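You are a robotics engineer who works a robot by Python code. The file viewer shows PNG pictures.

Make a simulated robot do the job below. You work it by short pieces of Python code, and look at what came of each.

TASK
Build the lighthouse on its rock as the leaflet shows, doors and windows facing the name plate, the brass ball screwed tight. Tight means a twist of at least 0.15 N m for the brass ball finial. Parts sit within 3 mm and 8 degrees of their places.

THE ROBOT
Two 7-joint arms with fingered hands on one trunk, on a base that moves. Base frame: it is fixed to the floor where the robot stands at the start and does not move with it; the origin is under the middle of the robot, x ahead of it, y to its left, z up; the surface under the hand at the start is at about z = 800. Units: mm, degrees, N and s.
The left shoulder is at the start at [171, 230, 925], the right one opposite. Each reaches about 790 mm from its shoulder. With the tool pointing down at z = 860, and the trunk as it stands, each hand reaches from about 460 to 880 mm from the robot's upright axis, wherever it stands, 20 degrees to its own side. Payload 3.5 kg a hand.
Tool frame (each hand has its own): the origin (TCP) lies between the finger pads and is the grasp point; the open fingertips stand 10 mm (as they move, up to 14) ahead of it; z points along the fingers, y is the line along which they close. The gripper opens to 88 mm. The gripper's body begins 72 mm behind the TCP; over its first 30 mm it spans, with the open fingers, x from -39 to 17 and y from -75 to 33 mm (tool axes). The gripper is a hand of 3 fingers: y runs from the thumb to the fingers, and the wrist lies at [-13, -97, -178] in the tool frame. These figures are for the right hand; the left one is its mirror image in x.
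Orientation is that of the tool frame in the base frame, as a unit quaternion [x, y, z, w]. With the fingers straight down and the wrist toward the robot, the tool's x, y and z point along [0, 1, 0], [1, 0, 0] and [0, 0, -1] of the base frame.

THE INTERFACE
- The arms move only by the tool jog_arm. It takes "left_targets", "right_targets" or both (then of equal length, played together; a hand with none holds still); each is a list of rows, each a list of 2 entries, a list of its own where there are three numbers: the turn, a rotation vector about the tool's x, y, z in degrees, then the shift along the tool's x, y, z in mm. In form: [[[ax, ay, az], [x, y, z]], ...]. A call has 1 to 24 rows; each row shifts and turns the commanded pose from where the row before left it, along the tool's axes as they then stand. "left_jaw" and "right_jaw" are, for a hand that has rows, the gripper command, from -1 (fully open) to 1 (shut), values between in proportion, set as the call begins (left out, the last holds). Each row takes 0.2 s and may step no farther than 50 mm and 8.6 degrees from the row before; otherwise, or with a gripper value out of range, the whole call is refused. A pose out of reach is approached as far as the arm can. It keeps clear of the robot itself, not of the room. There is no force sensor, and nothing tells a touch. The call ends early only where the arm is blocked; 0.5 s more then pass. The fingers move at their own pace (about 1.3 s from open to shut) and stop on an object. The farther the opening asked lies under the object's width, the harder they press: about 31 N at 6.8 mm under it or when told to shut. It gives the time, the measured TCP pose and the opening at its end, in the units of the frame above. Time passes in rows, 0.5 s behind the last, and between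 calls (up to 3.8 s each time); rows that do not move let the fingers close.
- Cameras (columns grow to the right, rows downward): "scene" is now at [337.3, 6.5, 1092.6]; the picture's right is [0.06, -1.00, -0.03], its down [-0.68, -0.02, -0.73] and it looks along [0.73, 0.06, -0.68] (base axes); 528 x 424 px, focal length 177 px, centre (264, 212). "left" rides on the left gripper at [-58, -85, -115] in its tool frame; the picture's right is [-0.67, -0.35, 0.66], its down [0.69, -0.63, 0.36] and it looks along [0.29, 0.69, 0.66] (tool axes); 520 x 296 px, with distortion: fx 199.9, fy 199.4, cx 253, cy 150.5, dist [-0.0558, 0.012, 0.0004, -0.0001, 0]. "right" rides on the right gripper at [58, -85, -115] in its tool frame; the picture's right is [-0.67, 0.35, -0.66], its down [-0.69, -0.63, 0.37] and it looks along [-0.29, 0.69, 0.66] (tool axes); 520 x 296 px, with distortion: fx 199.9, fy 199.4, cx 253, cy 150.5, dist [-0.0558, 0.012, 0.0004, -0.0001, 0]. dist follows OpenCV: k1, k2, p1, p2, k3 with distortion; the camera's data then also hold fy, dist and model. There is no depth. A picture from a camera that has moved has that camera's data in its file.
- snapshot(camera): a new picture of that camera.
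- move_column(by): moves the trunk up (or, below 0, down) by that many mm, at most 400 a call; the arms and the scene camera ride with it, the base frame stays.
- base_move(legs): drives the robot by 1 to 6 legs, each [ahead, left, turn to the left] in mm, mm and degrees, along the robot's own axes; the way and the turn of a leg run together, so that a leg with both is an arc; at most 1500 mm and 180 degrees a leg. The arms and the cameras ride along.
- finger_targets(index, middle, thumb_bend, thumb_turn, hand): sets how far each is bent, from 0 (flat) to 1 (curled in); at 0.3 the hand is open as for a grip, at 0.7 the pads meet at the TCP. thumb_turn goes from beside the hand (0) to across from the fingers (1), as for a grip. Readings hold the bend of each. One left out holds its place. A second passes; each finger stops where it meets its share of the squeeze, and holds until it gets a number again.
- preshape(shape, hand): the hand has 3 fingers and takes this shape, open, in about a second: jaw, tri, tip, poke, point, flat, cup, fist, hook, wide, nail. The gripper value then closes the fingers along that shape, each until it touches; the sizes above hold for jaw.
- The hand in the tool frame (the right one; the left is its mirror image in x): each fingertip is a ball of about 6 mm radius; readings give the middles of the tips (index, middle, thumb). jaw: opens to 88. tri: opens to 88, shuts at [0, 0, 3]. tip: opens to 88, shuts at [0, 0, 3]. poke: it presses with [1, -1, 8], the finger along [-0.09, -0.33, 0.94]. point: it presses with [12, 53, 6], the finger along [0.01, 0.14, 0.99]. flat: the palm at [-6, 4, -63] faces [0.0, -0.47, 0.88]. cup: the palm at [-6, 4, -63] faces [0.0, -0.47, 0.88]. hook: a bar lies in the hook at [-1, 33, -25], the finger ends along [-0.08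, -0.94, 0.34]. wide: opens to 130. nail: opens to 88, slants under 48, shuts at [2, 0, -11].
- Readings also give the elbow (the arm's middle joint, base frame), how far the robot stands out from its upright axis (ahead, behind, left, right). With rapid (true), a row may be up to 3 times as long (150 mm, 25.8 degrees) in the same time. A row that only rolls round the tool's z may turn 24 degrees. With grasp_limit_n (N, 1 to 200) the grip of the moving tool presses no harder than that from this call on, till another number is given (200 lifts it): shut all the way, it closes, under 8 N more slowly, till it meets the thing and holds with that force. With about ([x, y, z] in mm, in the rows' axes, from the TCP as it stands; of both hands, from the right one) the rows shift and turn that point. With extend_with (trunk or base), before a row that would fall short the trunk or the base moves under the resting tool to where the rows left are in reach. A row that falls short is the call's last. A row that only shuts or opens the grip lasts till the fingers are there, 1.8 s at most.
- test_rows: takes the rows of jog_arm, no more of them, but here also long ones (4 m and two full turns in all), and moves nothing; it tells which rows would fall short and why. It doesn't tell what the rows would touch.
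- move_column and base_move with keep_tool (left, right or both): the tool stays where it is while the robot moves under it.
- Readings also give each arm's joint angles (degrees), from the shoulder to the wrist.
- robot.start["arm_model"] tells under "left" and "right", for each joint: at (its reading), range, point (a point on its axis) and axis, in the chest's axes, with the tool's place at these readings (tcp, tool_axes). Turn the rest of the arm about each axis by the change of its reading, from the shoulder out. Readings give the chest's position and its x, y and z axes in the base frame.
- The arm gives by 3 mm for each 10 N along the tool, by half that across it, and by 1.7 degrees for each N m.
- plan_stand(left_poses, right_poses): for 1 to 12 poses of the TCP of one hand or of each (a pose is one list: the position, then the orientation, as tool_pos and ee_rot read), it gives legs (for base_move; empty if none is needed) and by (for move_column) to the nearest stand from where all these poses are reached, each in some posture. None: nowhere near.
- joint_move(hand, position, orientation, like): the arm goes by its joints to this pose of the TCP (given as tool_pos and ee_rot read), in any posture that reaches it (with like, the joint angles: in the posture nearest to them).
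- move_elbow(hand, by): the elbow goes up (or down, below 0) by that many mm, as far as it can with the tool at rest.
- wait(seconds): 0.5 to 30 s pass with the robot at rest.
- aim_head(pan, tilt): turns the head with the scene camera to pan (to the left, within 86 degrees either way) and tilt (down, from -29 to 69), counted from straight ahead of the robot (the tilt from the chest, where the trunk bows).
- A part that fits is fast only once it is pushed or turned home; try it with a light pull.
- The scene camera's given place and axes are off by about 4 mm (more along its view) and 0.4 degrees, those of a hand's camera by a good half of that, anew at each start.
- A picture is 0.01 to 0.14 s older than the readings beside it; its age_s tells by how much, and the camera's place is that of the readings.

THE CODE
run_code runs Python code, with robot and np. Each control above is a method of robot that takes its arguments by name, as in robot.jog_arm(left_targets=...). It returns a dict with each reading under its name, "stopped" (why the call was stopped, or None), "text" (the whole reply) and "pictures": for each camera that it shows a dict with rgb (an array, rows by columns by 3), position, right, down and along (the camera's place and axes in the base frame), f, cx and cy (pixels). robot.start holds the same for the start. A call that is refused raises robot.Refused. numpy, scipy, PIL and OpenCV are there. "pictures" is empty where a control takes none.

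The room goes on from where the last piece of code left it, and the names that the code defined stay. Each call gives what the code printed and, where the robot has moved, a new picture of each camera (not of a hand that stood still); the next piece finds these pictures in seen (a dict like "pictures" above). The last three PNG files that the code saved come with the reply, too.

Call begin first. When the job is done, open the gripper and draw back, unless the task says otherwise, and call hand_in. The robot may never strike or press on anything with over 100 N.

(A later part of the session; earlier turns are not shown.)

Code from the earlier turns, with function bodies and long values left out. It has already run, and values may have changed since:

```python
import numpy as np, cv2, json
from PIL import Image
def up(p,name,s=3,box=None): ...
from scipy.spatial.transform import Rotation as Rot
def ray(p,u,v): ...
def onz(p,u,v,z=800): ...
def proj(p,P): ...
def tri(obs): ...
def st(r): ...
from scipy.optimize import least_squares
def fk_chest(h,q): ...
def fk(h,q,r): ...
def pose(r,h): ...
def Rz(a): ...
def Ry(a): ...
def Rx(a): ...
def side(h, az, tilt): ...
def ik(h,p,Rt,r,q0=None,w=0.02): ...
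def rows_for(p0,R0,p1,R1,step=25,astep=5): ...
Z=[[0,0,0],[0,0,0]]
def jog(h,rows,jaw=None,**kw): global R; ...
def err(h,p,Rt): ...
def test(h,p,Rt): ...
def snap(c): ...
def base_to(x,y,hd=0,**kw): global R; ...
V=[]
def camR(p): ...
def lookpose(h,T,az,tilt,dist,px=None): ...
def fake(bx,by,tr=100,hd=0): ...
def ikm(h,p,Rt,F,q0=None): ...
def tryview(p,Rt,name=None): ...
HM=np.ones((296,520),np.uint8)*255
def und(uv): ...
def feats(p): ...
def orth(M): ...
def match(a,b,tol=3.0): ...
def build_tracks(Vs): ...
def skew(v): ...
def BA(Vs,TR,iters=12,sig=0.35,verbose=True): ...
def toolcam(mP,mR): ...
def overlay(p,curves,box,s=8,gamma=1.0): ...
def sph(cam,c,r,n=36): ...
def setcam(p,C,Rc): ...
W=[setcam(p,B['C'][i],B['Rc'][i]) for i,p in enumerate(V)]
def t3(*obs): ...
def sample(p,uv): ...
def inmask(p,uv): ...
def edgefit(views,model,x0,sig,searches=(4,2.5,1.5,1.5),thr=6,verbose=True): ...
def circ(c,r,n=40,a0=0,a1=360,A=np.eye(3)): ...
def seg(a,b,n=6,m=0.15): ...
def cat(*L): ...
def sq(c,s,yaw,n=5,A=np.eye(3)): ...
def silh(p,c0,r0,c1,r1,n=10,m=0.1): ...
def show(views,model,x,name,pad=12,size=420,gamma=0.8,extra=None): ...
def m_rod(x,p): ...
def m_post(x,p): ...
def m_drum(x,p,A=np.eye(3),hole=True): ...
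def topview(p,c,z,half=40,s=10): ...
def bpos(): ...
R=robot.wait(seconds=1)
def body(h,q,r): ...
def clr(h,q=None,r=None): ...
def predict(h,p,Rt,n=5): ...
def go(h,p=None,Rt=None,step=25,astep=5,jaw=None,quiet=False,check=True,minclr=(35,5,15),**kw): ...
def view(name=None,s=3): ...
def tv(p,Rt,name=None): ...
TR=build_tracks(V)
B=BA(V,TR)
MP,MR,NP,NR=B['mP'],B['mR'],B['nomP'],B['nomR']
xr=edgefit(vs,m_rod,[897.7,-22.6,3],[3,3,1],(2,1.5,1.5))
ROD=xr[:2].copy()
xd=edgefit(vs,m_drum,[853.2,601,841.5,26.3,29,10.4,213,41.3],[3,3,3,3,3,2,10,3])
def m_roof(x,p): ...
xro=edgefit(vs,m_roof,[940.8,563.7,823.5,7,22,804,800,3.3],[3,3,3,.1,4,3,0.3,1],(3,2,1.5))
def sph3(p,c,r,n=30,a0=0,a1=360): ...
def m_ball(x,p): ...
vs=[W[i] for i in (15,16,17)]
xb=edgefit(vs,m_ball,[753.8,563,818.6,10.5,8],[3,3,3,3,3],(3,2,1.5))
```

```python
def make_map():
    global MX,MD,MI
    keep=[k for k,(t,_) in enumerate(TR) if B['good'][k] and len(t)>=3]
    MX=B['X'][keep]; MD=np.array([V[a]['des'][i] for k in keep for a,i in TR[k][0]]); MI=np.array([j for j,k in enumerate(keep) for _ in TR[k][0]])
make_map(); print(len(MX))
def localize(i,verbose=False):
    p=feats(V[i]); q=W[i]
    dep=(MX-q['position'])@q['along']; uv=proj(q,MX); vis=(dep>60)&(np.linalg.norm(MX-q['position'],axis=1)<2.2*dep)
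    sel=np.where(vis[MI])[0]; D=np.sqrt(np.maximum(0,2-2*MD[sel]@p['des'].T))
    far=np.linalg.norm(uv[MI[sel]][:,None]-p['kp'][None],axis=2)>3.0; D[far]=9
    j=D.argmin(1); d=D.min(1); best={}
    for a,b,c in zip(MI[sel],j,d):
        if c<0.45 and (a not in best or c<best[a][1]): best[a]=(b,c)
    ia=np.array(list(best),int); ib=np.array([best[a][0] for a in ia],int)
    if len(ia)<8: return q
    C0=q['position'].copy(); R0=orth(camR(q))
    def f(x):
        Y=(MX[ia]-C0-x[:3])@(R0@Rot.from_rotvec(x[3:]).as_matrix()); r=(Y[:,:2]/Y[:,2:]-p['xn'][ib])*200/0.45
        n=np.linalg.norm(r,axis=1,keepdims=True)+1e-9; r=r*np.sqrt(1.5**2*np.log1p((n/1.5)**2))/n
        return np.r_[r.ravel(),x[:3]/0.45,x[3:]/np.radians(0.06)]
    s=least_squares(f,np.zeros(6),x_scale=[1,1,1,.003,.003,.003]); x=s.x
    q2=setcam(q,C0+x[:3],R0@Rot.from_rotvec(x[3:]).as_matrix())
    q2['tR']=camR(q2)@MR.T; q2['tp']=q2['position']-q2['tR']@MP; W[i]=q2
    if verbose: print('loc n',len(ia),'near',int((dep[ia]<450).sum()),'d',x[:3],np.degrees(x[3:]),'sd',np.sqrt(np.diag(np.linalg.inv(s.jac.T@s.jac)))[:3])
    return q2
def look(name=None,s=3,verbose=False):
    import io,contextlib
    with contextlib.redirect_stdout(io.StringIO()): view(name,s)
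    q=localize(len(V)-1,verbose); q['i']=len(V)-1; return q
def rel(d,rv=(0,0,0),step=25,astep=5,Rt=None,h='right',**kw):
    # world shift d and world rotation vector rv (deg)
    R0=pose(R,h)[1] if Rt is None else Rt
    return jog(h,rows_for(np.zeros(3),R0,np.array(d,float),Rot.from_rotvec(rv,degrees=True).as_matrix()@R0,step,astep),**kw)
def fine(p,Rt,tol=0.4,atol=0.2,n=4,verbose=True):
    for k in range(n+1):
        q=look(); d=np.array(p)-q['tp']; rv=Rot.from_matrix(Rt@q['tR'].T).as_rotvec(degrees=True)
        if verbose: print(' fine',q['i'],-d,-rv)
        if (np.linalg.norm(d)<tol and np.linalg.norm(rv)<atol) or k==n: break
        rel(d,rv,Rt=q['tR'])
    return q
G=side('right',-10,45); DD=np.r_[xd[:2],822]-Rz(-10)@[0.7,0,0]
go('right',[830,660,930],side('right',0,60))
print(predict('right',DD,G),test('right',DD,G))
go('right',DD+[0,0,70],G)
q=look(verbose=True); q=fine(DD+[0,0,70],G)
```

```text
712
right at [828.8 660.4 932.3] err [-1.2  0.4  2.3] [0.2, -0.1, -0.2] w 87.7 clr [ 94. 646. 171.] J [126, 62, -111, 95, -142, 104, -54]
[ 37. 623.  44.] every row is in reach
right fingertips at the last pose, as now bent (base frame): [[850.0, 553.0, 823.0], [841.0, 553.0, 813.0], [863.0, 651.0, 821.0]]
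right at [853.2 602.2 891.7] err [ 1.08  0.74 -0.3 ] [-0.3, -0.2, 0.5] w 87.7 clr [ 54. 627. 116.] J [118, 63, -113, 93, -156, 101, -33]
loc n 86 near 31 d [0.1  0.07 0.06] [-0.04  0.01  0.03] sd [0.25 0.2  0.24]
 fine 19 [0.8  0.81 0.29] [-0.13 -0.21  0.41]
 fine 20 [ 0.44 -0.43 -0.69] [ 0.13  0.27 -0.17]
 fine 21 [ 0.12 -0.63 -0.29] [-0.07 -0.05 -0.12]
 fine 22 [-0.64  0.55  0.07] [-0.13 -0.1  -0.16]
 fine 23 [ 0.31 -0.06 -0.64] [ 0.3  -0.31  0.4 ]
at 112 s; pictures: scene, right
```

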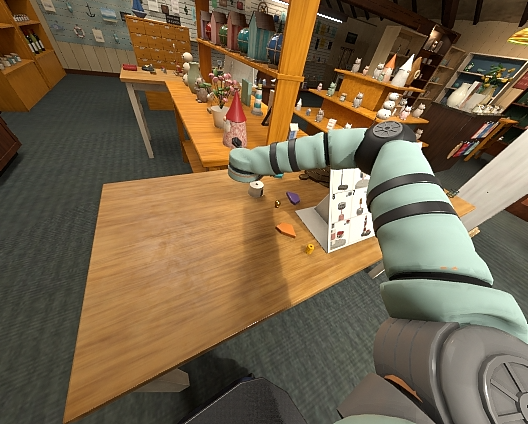

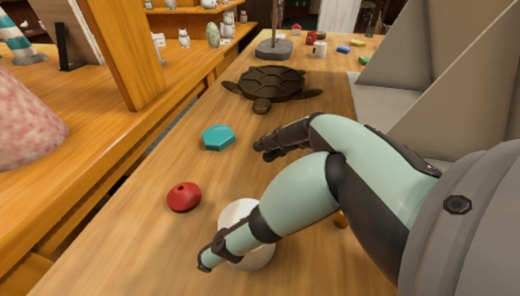

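```python
for k in range(6):
    jog('right',[Z]); q=look(); print('null',q['tp']-DD,Rot.from_matrix(q['tR']@G.T).as_rotvec(degrees=True),pose(R,'right')[0]-DD)
for k in range(8):
    rel([0,0,(3 if k%2==0 else -3)],Rt=G); q=look(); print('step',q['tp']-DD,Rot.from_matrix(q['tR']@G.T).as_rotvec(degrees=True),pose(R,'right')[0]-DD)
```

```text
null [ 0.07  0.42 69.75] [ 0.15 -0.24  0.24] [-0.12 -0.16 69.4 ]
null [-0.14  0.37 69.96] [ 0.15 -0.22  0.24] [-0.12 -0.26 69.3 ]
null [-0.02  0.39 69.77] [ 0.15 -0.21  0.24] [-0.12 -0.26 69.4 ]
null [-0.02  0.32 69.88] [ 0.15 -0.23  0.24] [-0.12 -0.26 69.4 ]
null [-0.05  0.34 69.94] [ 0.16 -0.22  0.24] [-0.12 -0.26 69.4 ]
null [ 0.02  0.31 69.68] [ 0.15 -0.23  0.24] [-0.12 -0.26 69.4 ]
step [-0.49 -0.02 72.44] [ 0.15 -0.17  0.25] [ 0.08  0.54 72.4 ]
step [ 0.11  0.74 69.68] [ 0.14 -0.2   0.25] [ 1.28  0.64 70.3 ]
step [-0.02  0.59 72.99] [ 0.16 -0.16  0.21] [ 1.48  0.74 72.9 ]
step [-0.14  1.37 70.13] [ 0.16 -0.21  0.25] [-0.52  2.54 69.6 ]
step [ 0.71  0.34 72.93] [ 0.16 -0.17  0.24] [ 1.48  1.04 72.1 ]
step [ 0.16  0.07 70.24] [ 0.16 -0.22  0.27] [ 0.28 -0.06 70.4 ]
step [-0.29  0.98 73.37] [ 0.13 -0.13  0.23] [ 0.38  2.14 73.3 ]
step [ 0.37  0.59 69.84] [ 0.14 -0.2   0.27] [ 1.98  1.94 68.5 ]
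at 119 s; pictures: scene
```

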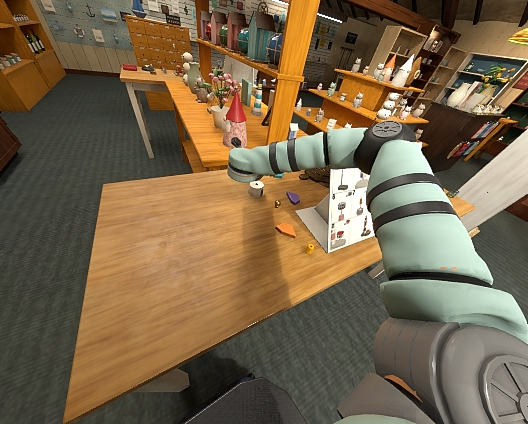

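```python
rel([0,-0.5,-40],Rt=G,step=15); print(clr('right'))
rel([0,0,-30],Rt=G,step=10); print(clr('right'),R['stopped'])
q=look('a.png',verbose=True); print(q['tp']-DD)
xx=edgefit([q],m_drum,xd,[3,3,.01,.01,.01,.5,5,.01]); show([q],m_drum,xx,'b.png',size=700)
```

```text
[ 50. 628.  78.]
[ 42. 626.  47.] None
loc n 40 near 21 d [-0.15 -0.12  0.19] [-0.   -0.    0.03] sd [0.26 0.21 0.24]
[0.39 1.05 0.61]
fit [852.64 601.13 841.92  26.11  28.91  10.37 210.82  40.99] n [55] medabs [0.13]
at 121 s; pictures: scene, right, a.png, b.png
```

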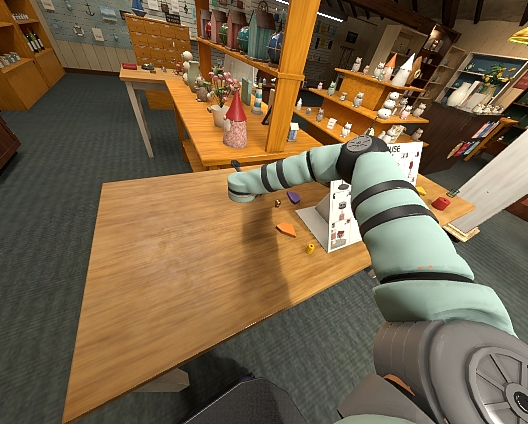

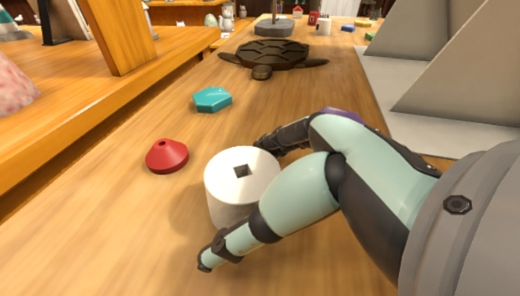

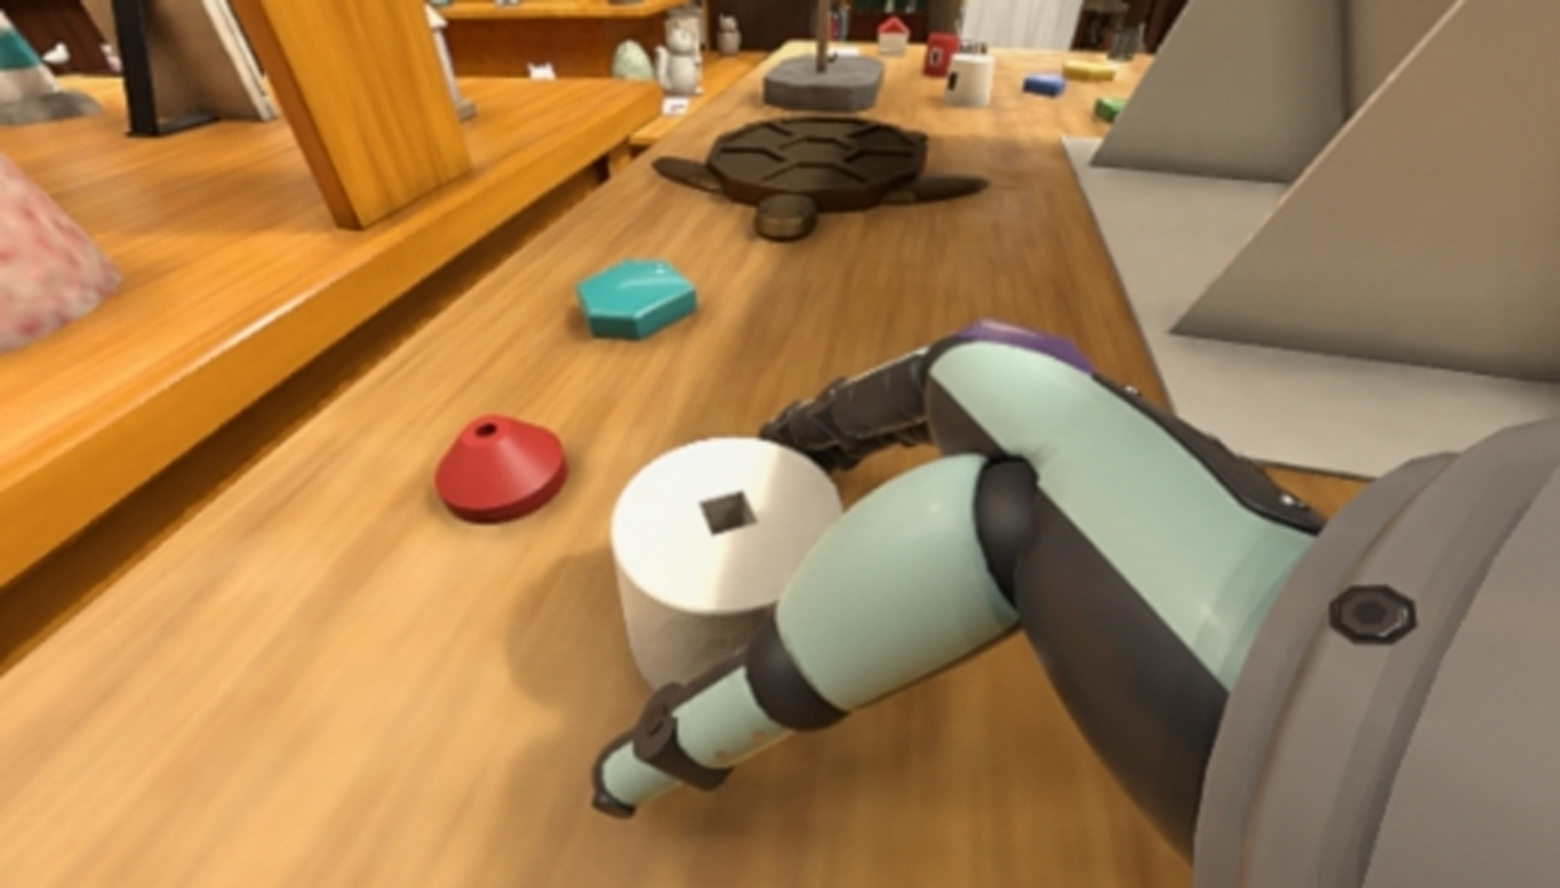

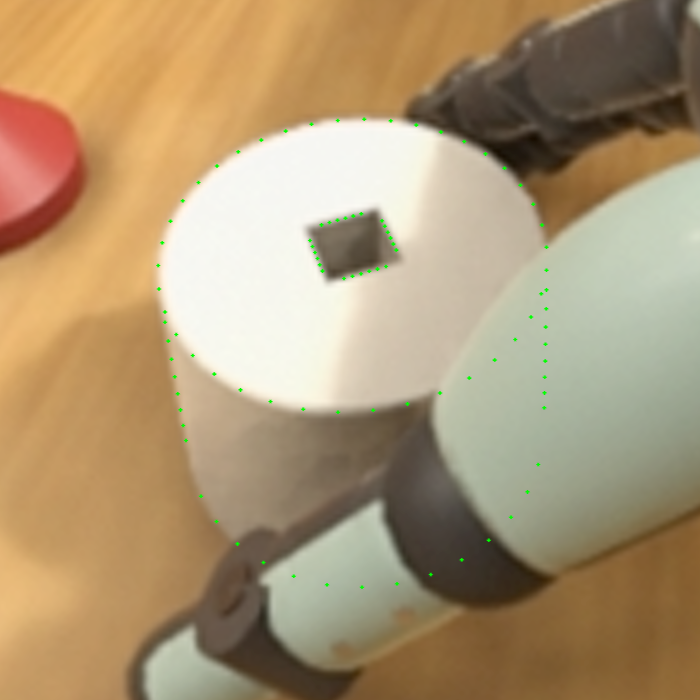

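```python
rel([0,-0.8,0],Rt=G)
q0=look()
jog('right',[Z],jaw=1,grasp_limit_n=10); print(R['right_gripper_width'],R['right_fingertips'],R['right_bend'])
jog('right',[Z,Z]); print(R['right_gripper_width'],R['right_fingertips'])
q=look('a.png',verbose=True); print(q['tp']-DD)
show([q],m_drum,xx,'b.png',size=700)
```

```text
51.6 [[5.0, 30.8, 3.8], [-8.8, 32.8, 3.7], [-0.2, -31.0, 3.2]] [0.47, 0.46, 0.47, 0.99]
50.3 [[4.6, 31.5, 3.0], [-8.5, 32.4, 2.7], [-0.2, -31.0, 3.2]]
loc n 30 near 16 d [0.01 0.04 0.09] [-0.03 -0.04  0.01] sd [0.28 0.28 0.27]
[ 0.49 -1.33 -0.13]
at 124 s; pictures: scene, right, a.png, b.png
```

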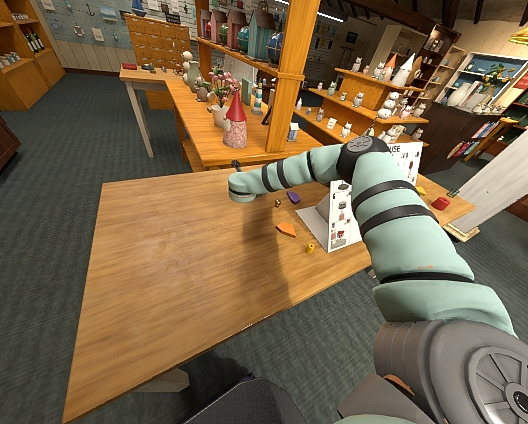

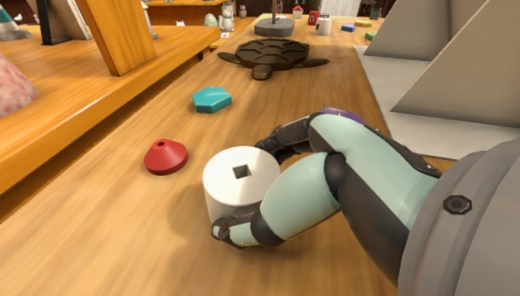

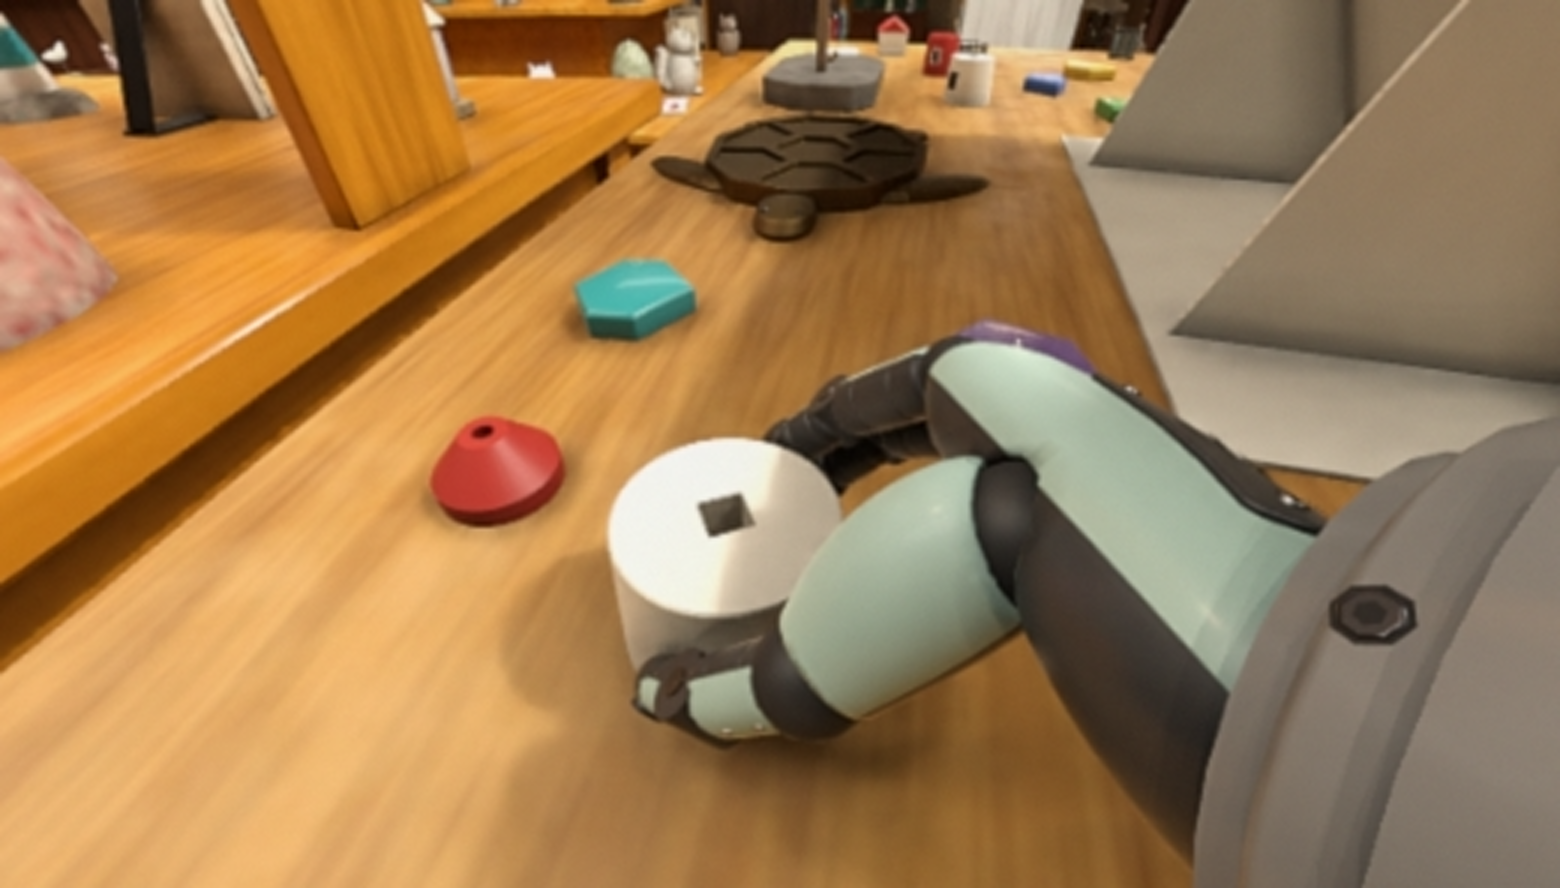

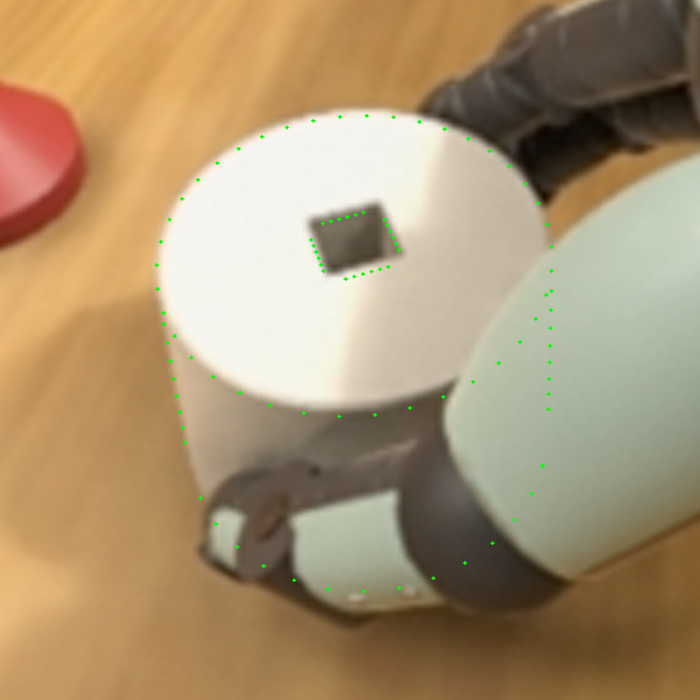

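```python
HM2=np.ones((296,520),np.uint8)*255
cv2.fillPoly(HM2,[np.array([[208,235],[210,216],[250,203],[262,183],[280,167],[288,163],[305,108],[350,108],[435,160],[520,130],[520,296],[375,296],[340,220],[280,252],[235,252]])],0)
def m_drum6(x,p): return m_drum(x,p,Rot.from_rotvec([x[8],x[9],0],degrees=True).as_matrix())
def nomcam(Rt,p=(0,0,0),src=None,mask=None):
    q=setcam(src,np.array(p,float)+Rt@MP,Rt@MR); q['mask']=HM2 if mask is None else mask; return q
def inhand(q,x0,Rt,name=None,mask=None,model=m_drum6,sig=(3,3,3,.02,.02,.3,6,.02,4,4),**kw):
    # pose of the held part relative to the TCP, in base axes, for the tool at orientation Rt
    c=nomcam(Rt,src=q,mask=mask); x=edgefit([c],model,x0,sig,**kw)
    if name: show([c],model,x,name,size=700)
    return x
x0=np.r_[xx[:3]-q0['tp'],xx[3:],0,0]
print(x0); xa=inhand(q0,x0,q0['tR'],mask=HM); xa=inhand(q,xa,q['tR'])
rel([0,0,40],Rt=G,step=8)
q=look(); xh=inhand(q,xa,G,'a.png'); print(R['right_gripper_width'],R['right_fingertips'])
```

```text
[ -0.19   0.54  20.18  26.11  28.91  10.37 210.82  40.99   0.     0.  ]
fit [ -0.28   1.13  21.05  26.11  28.91  10.34 211.01  40.99   0.44   0.55] n [54] medabs [0.12]
fit [  0.2    0.26  20.49  26.11  28.91  10.42 209.7   40.99   0.1    0.2 ] n [61] medabs [0.13]
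fit [ -0.27   0.5   20.27  26.11  28.92  10.41 209.88  40.99  -0.56  -1.11] n [60] medabs [0.13]
50.3 [[4.6, 31.5, 3.0], [-8.5, 32.4, 2.7], [-0.2, -31.0, 3.2]]
at 126 s; pictures: scene, right, a.png
```

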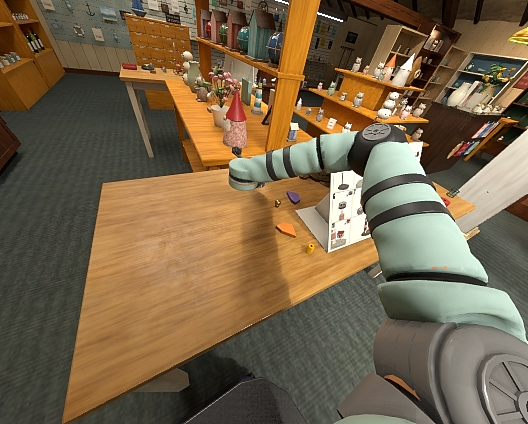

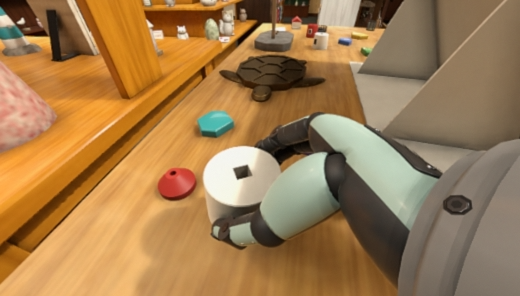

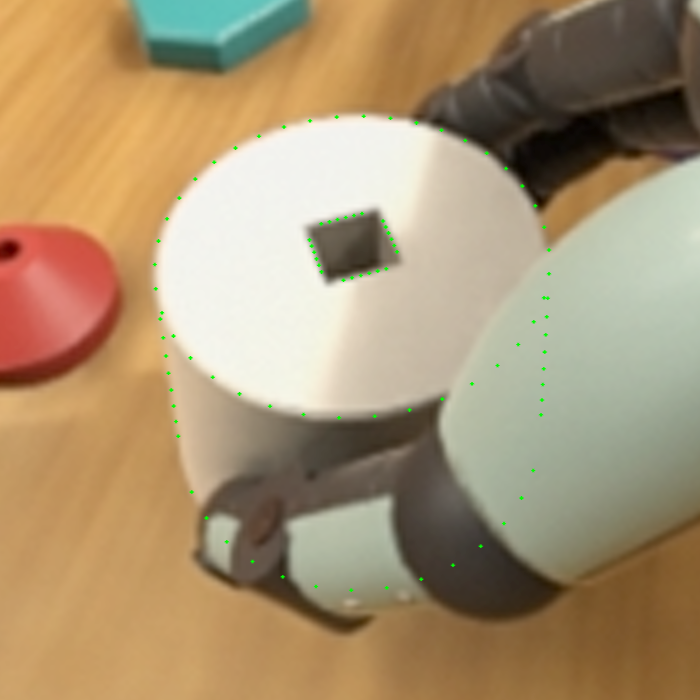

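```python
for P in ([860,780],[900,830],[870,850],[880,740]):
    s=''
    for az in (-40,-30,25,35):
        qq,e,m=ikm('right',np.r_[P,822.],side('right',az,45),R); s+=' | az%d m%d e%.0f c%s'%(az,m,e,clr('right',qq))
    print(P,s)
```

```text
[860, 780]  | az-40 m23 e0 c[211. 830.  44.] | az-30 m23 e0 c[180. 786.  44.] | az25 m6 e0 c[ 98. 680.  44.] | az35 m0 e0 c[ 80. 655.  44.]
[900, 830]  | az-40 m9 e36 c[234. 863.  48.] | az-30 m9 e16 c[234. 864.  45.] | az25 m15 e0 c[124. 718.  44.] | az35 m10 e0 c[104. 697.  44.]
[870, 850]  | az-40 m9 e24 c[243. 878.  47.] | az-30 m9 e4 c[244. 879.  44.] | az25 m14 e0 c[138. 730.  44.] | az35 m8 e0 c[117. 707.  44.]
[880, 740]  | az-40 m13 e0 c[203. 790.  44.] | az-30 m23 e0 c[159. 766.  44.] | az25 m6 e0 c[ 80. 658.  44.] | az35 m0 e0 c[ 57. 634.  44.]
at 126 s; pictures: none, as the robot has not moved
```

```python
go('right',[860,700,890],side('right',-15,45))
base_to(167,1050); R=robot.wait(seconds=1)
G2=side('right',-40,45)
go('right',[860,880,860],G2)
q=fine([860,880,845],G2,tol=0.8,atol=0.4,n=2)
xh=inhand(q,np.r_[Rz(-30)@xh[:3],xh[3:6],xh[6]-30,xh[7],(Rz(-30)@[xh[8],xh[9],0])[:2]],G2)
rel([0,0,-17],Rt=G2,step=6); rel([0,0,821.5-(q['tp'][2]-17)],Rt=G2,step=2)
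q=look(); print(q['tp']); xh=inhand(q,xh,G2)
jog('right',[Z],jaw=-1); print(R['right_gripper_width'])
rel([0,0,70],Rt=G2,step=10)
q=look('a.png')
```

```text
right at [860.2 700.6 891.2] err [0.2 0.6 1.2] [0.2, 0.0, 0.1] w 50.3 clr [104. 686. 116.] J [122, 45, -116, 83, -148, 110, -30]
base [168.0, 1052.4, 0.1] stopped None dt 1.8
right at [859.2 879.1 860.4] err [-0.8 -0.9  0.4] [-0.3, -0.3, 0.3] w 50.2 clr [301. 906.  84.] J [116, 14, -121, 39, -137, 129, -40]
 fine 42 [-1.53 -0.94 14.91] [-0.19 -0.25  0.35]
 fine 43 [ 0.07  0.1  -0.11] [-0.01  0.28 -0.21]
fit [ -0.93   1.83  20.14  26.11  28.92  10.4  180.82  40.99  -1.7   -2.78] n [59] medabs [0.12]
[860.29 880.22 822.14]
fit [  0.17   0.35  20.2   26.11  28.92  10.34 180.59  40.99   0.46  -0.29] n [62] medabs [0.13]
81.3
at 144 s; pictures: scene, right, left, a.png
```

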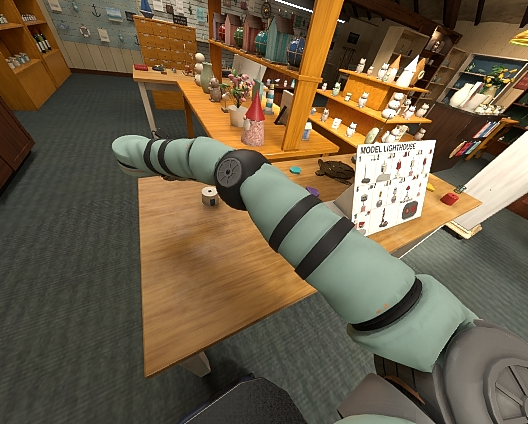

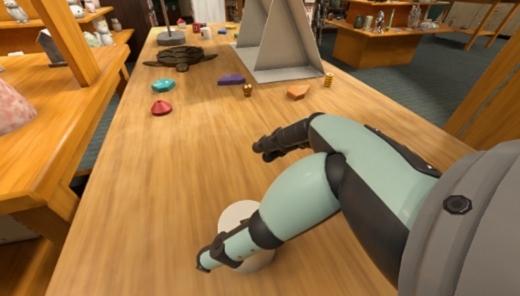

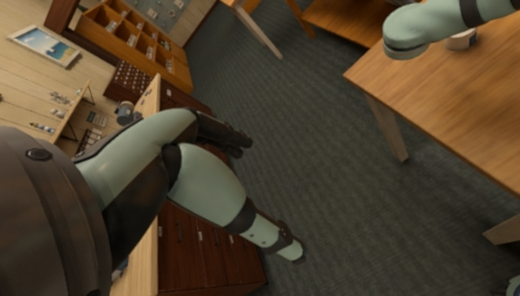

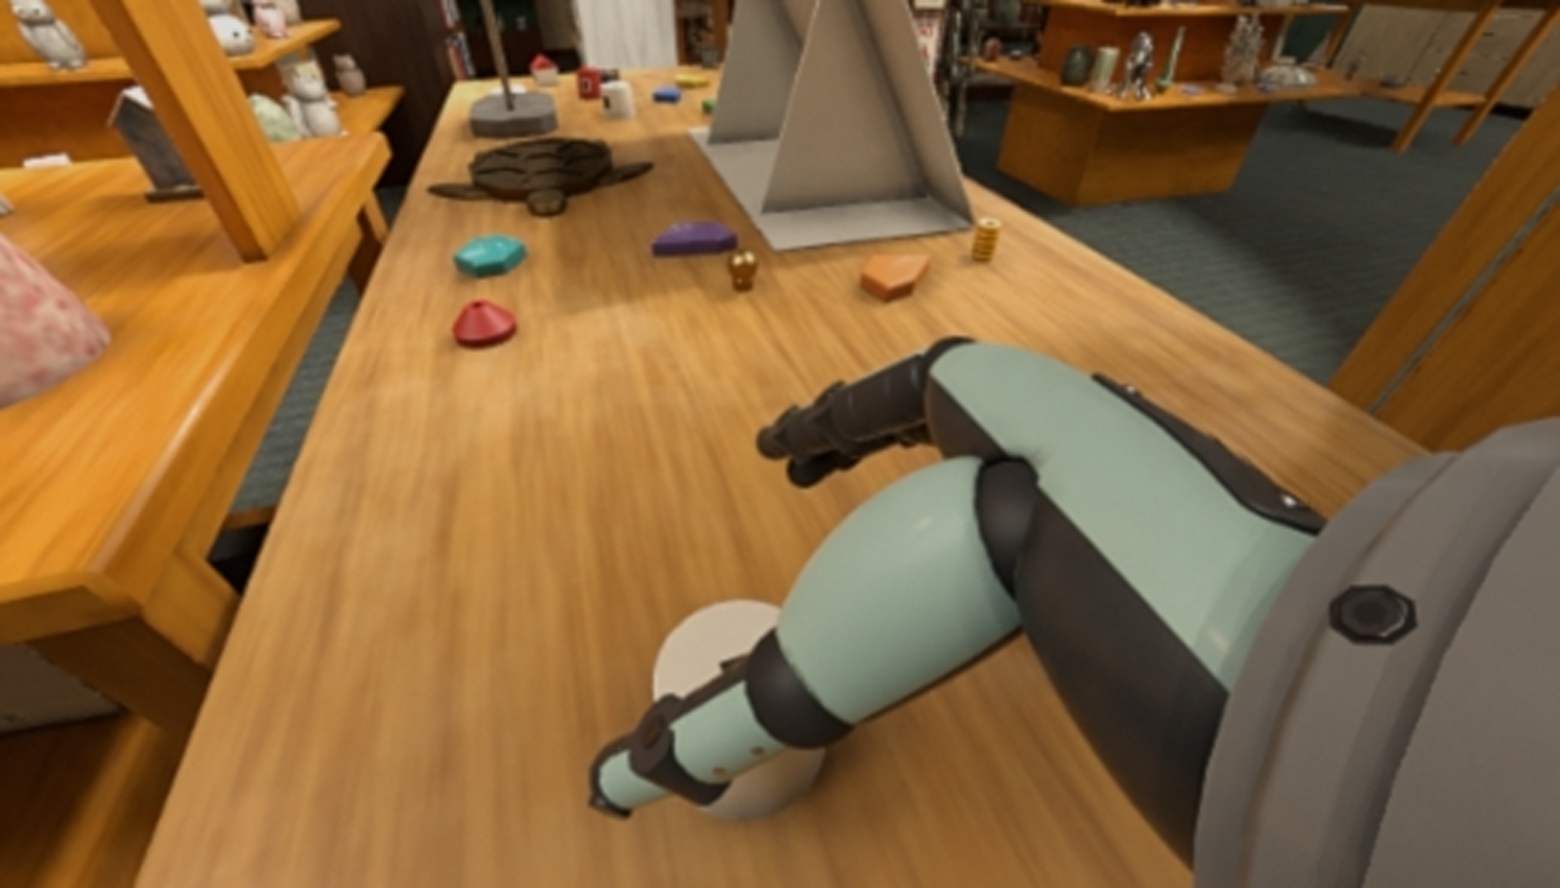

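```python
DD=np.r_[860.4,880.5,822]
go('right',[850,860,920],side('right',-10,45))
base_to(167,930); R=robot.wait(seconds=1)
G=side('right',26,45)
go('right',[830,870,900],G)
q=look('a.png')
xd2=edgefit([q],m_drum,np.r_[860.4,880.5,xd[2:6],180.6,41],[3,3,.3,.01,.01,.5,5,.01]); show([q],m_drum,xd2,'b.png',size=700)
```

```text
right at [848.  859.7 921.3] err [-2.  -0.3  1.3] [-0.1, 0.0, -0.2] w 81.3 clr [220. 807. 146.] J [127, 41, -114, 86, -146, 113, -32]
base [168.1, 925.1, -0.0] stopped None dt 1.9
right at [833.1 868.3 899.1] err [ 3.1 -1.7 -0.9] [0.0, -0.3, 0.1] w 81.3 clr [135. 711. 124.] J [127, 38, -113, 98, -152, 89, -28]
fit [861.27 879.16 841.43  26.11  28.91  10.18 180.76  41.  ] n [56] medabs [0.11]
at 154 s; pictures: scene, right, left, a.png, b.png
```

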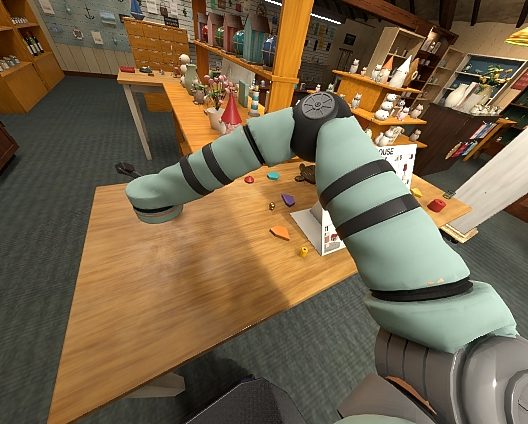

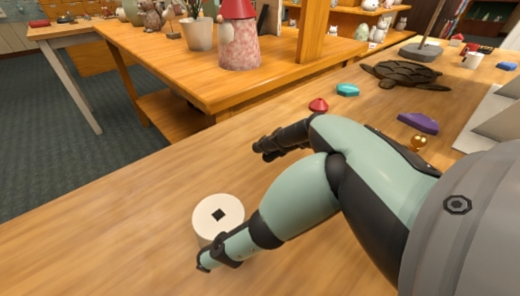

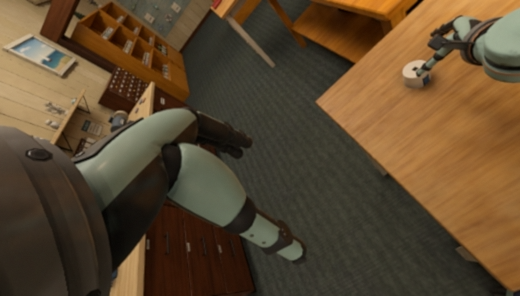

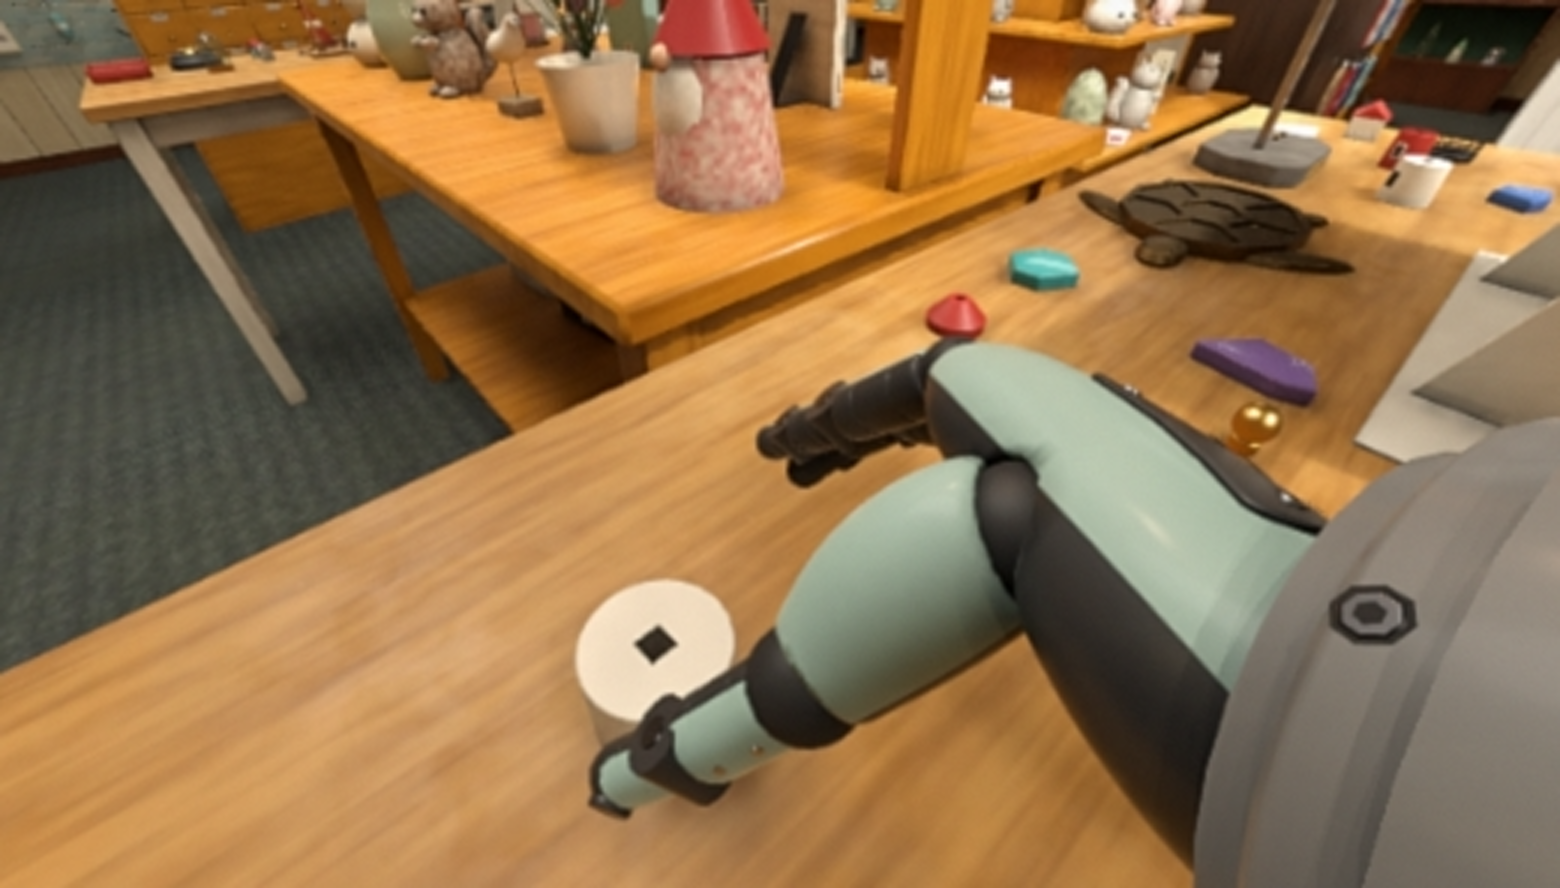

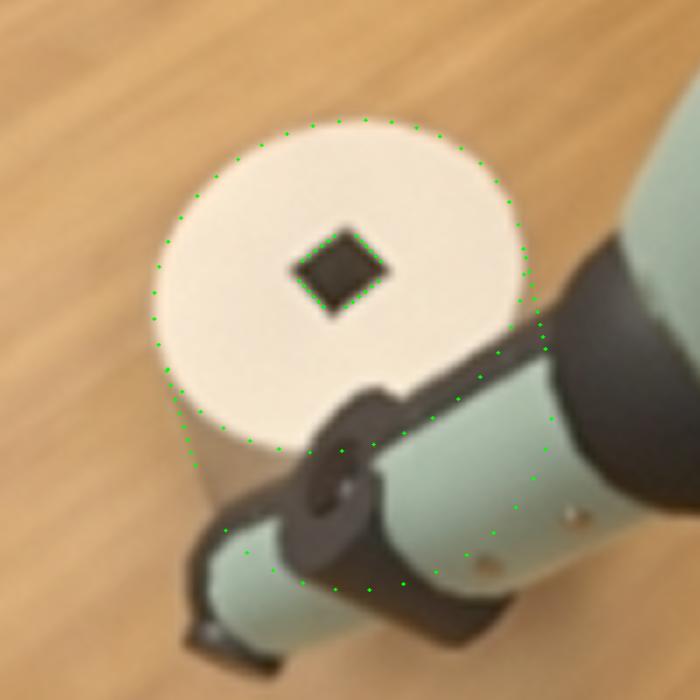

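```python
def pick_drum(x,az,force=7,zg=822,tilt=45):
    global G,xh
    G=side('right',az,tilt); P=np.r_[x[:2],zg]-Rz(az)@[0.7,0,0]
    t=test('right',P,G)
    if 'would fall short' in t: raise Exception(t)
    go('right',P+[0,0,55],G); q=fine(P+[0,0,55],G,tol=1.0,atol=0.3,n=2,verbose=False)
    c=predict('right',P,G); assert c[0]>25 and c[1]>5,c
    rel(P+[0,0,3]-q['tp'],Rt=G,step=10)
    q=look(); x0=np.r_[x[:3]-q['tp'],x[3:8],0,0]
    xa=inhand(q,x0,q['tR'],mask=HM,sig=(3,3,.7,.02,.02,.3,6,.02,.1,.1))
    want=np.r_[(Rz(az)@[0.7,0,0])[:2],41.3-(zg-800)]
    print('offset',xa[:3]-want); rel(xa[:3]-want,Rt=G,step=3)
    jog('right',[Z],jaw=1,grasp_limit_n=force); jog('right',[Z])
    print('w',R['right_gripper_width'],R['right_fingertips'])
    xa[:3]=want; q=look(); xa=inhand(q,xa,G)
    rel([0,0,50],Rt=G,step=10)
    q=look(); xh=inhand(q,xa,G,'a.png')
pick_drum(xd2,26)
```

```text
right at [858.7 881.3 877.1] err [-1.94  2.44  0.1 ] [0.1, 0.1, 0.0] w 81.3 clr [133. 720. 102.] J [123, 33, -112, 88, -151, 86, -29]
fit [  1.55   0.6   16.63  26.11  28.91  10.42 180.4   41.     0.     0.06] n [54] medabs [0.11]
offset [ 0.92  0.29 -2.67]
w 58.7 [[4.3, 38.9, 4.4], [-8.7, 33.4, 3.2], [0.5, -29.5, 2.0]]
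fit [  0.45  -1.97  19.75  26.11  28.91  10.39 179.45  41.     0.49   0.81] n [63] medabs [0.03]
fit [  0.77  -2.03  19.44  26.11  28.91  10.37 179.2   41.     0.16   1.74] n [63] medabs [0.11]
at 167 s; pictures: scene, right, a.png
```

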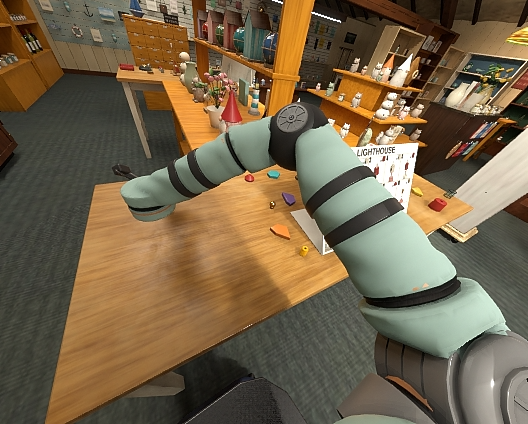

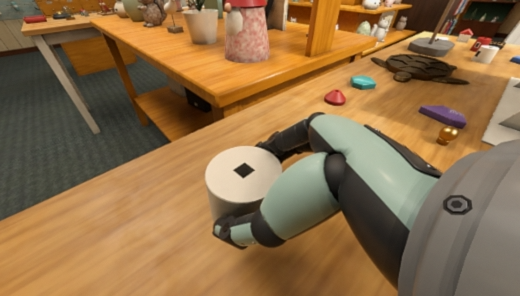

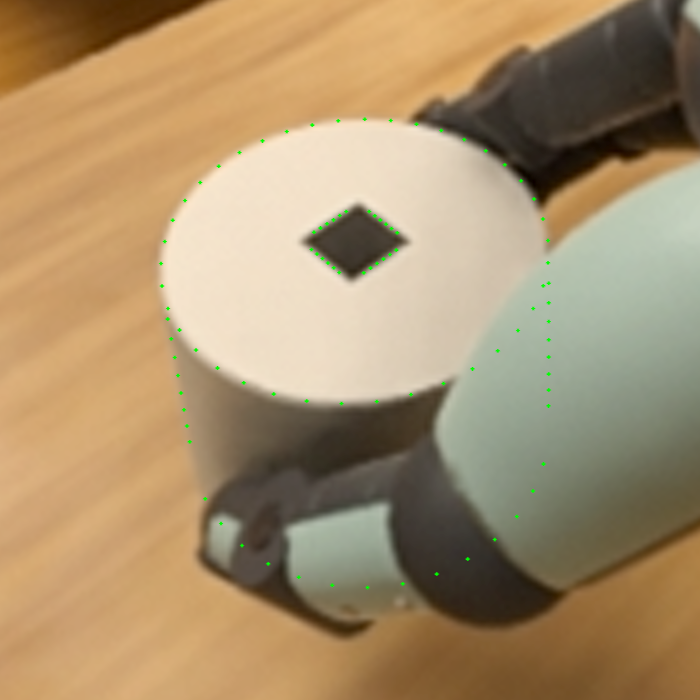

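```python
print(R['right_gripper_width'],R['right_fingertips'])
jog('right',[Z,Z,Z]); print(R['right_gripper_width'],R['right_fingertips'])
q=look(); xh=inhand(q,xh,G)
```

```text
58.7 [[4.3, 38.9, 4.4], [-8.7, 33.4, 3.2], [0.5, -29.5, 2.0]]
58.7 [[4.3, 38.9, 4.4], [-8.7, 33.4, 3.2], [0.5, -29.5, 2.0]]
fit [  0.73  -2.01  19.48  26.11  28.91  10.37 179.34  41.     0.17   1.73] n [63] medabs [0.12]
at 168 s; pictures: scene
```

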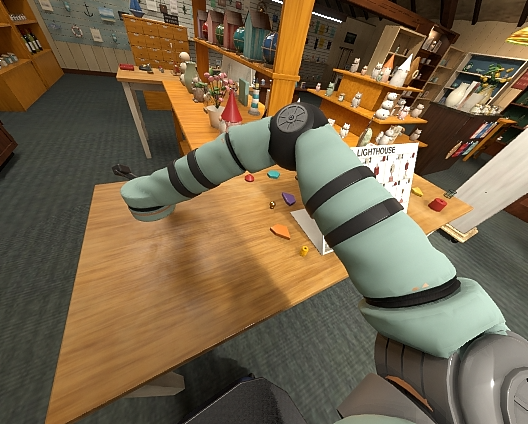

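```python
rel([0,0,-45],Rt=G,step=8); rel([0,0,-5],Rt=G,step=2)
jog('right',[Z,Z],jaw=-1,grasp_limit_n=200); print(R['right_gripper_width'],R['right_fingertips'])
q=look(); xa=inhand(q,xh,G,mask=HM,sig=(3,3,.7,.02,.02,.3,6,.02,3,3))
want=np.r_[(Rz(26)@[0.7,0,0])[:2]]; rel(np.r_[xa[:2]-want,0],Rt=G)
jog('right',[Z],jaw=1,grasp_limit_n=10); jog('right',[Z,Z]); print(R['right_gripper_width'],R['right_fingertips'])
xa[:2]=want; q=look(); xa=inhand(q,xa,G)
rel([0,0,50],Rt=G,step=10)
q=look(); xh=inhand(q,xa,G,'a.png')
```

```text
81.4 [[4.9, 49.1, 2.3], [-8.4, 49.9, 2.8], [-0.7, -50.1, 0.8]]
fit [  0.05  -1.4   18.69  26.11  28.91  10.37 179.77  41.     0.4    0.99] n [54] medabs [0.02]
50.1 [[4.8, 32.5, 4.0], [-9.2, 34.9, 2.3], [-0.2, -28.2, 1.7]]
fit [  1.74  -2.67  17.94  26.11  28.91  10.39 180.45  41.    -0.03   0.72] n [63] medabs [0.09]
fit [  1.53  -2.49  17.8   26.11  28.9   10.4  180.75  41.    -0.4    0.96] n [63] medabs [0.1]
at 181 s; pictures: scene, right, a.png
```

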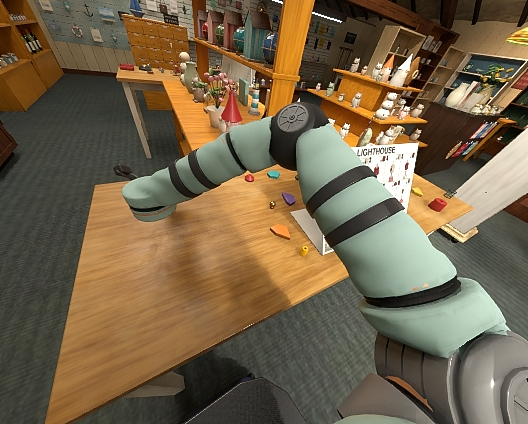

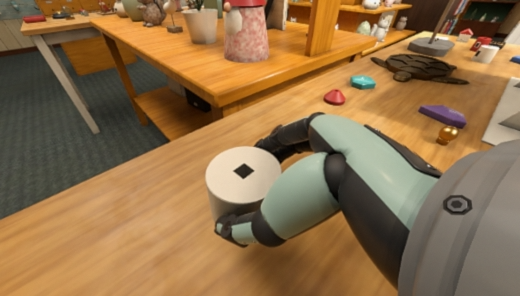

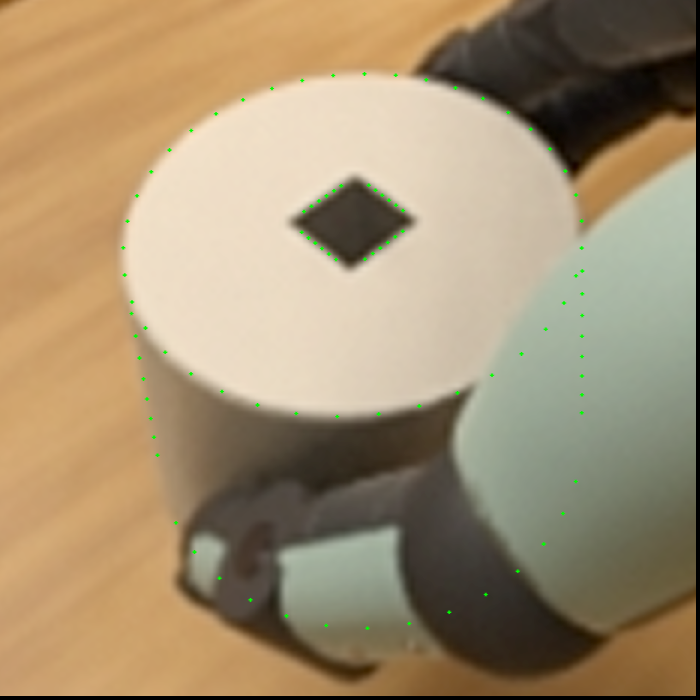

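```python
def turn(x,d):
    y=np.array(x,float); y[:3]=Rz(d)@y[:3]; y[6]+=d; y[8:10]=(Rz(d)@[y[8],y[9],0])[:2]; return y
az=26
go('right',bpos()+[620,-130,1000],G)
go('right',bpos()+[600,-170,1170],G)
base_to(120,930); base_to(120,40); base_to(165,30); R=robot.wait(seconds=0.5)
robot.aim_head(pan=-5,tilt=10)
q=look('b.png'); xh=inhand(q,xh,G,'a.png'); print(R['right_gripper_width'],R['right_fingertips'],q['tp'])
```

```text
right at [787.9 794.8 998.9] err [-0.2 -0.5 -1.1] [-0.0, -0.0, 0.0] w 50.9 clr [178. 690. 193.] J [144, 57, -118, 115, -143, 88, -34]
right at [ 768.9  754.2 1170.1] err [ 0.8 -1.1  0.1] [0.1, -0.0, 0.1] w 50.3 clr [234. 698. 195.] J [157, 68, -107, 105, -131, 99, -67]
base [120.0, 934.1, -0.3] stopped None dt 1.5
base [120.7, 51.9, -0.2] stopped None dt 4.8
base [164.8, 22.8, -0.0] stopped None dt 1.5
fit [  0.39  -2.36  18.42  26.11  28.9   10.42 181.6   41.     1.12   0.22] n [61] medabs [0.12]
51.2 [[4.8, 32.5, 4.0], [-9.2, 33.3, 3.2], [-1.8, -29.4, 2.7]] [ 765.78 -144.36 1169.59]
at 195 s; pictures: scene, right, left, b.png, a.png
```

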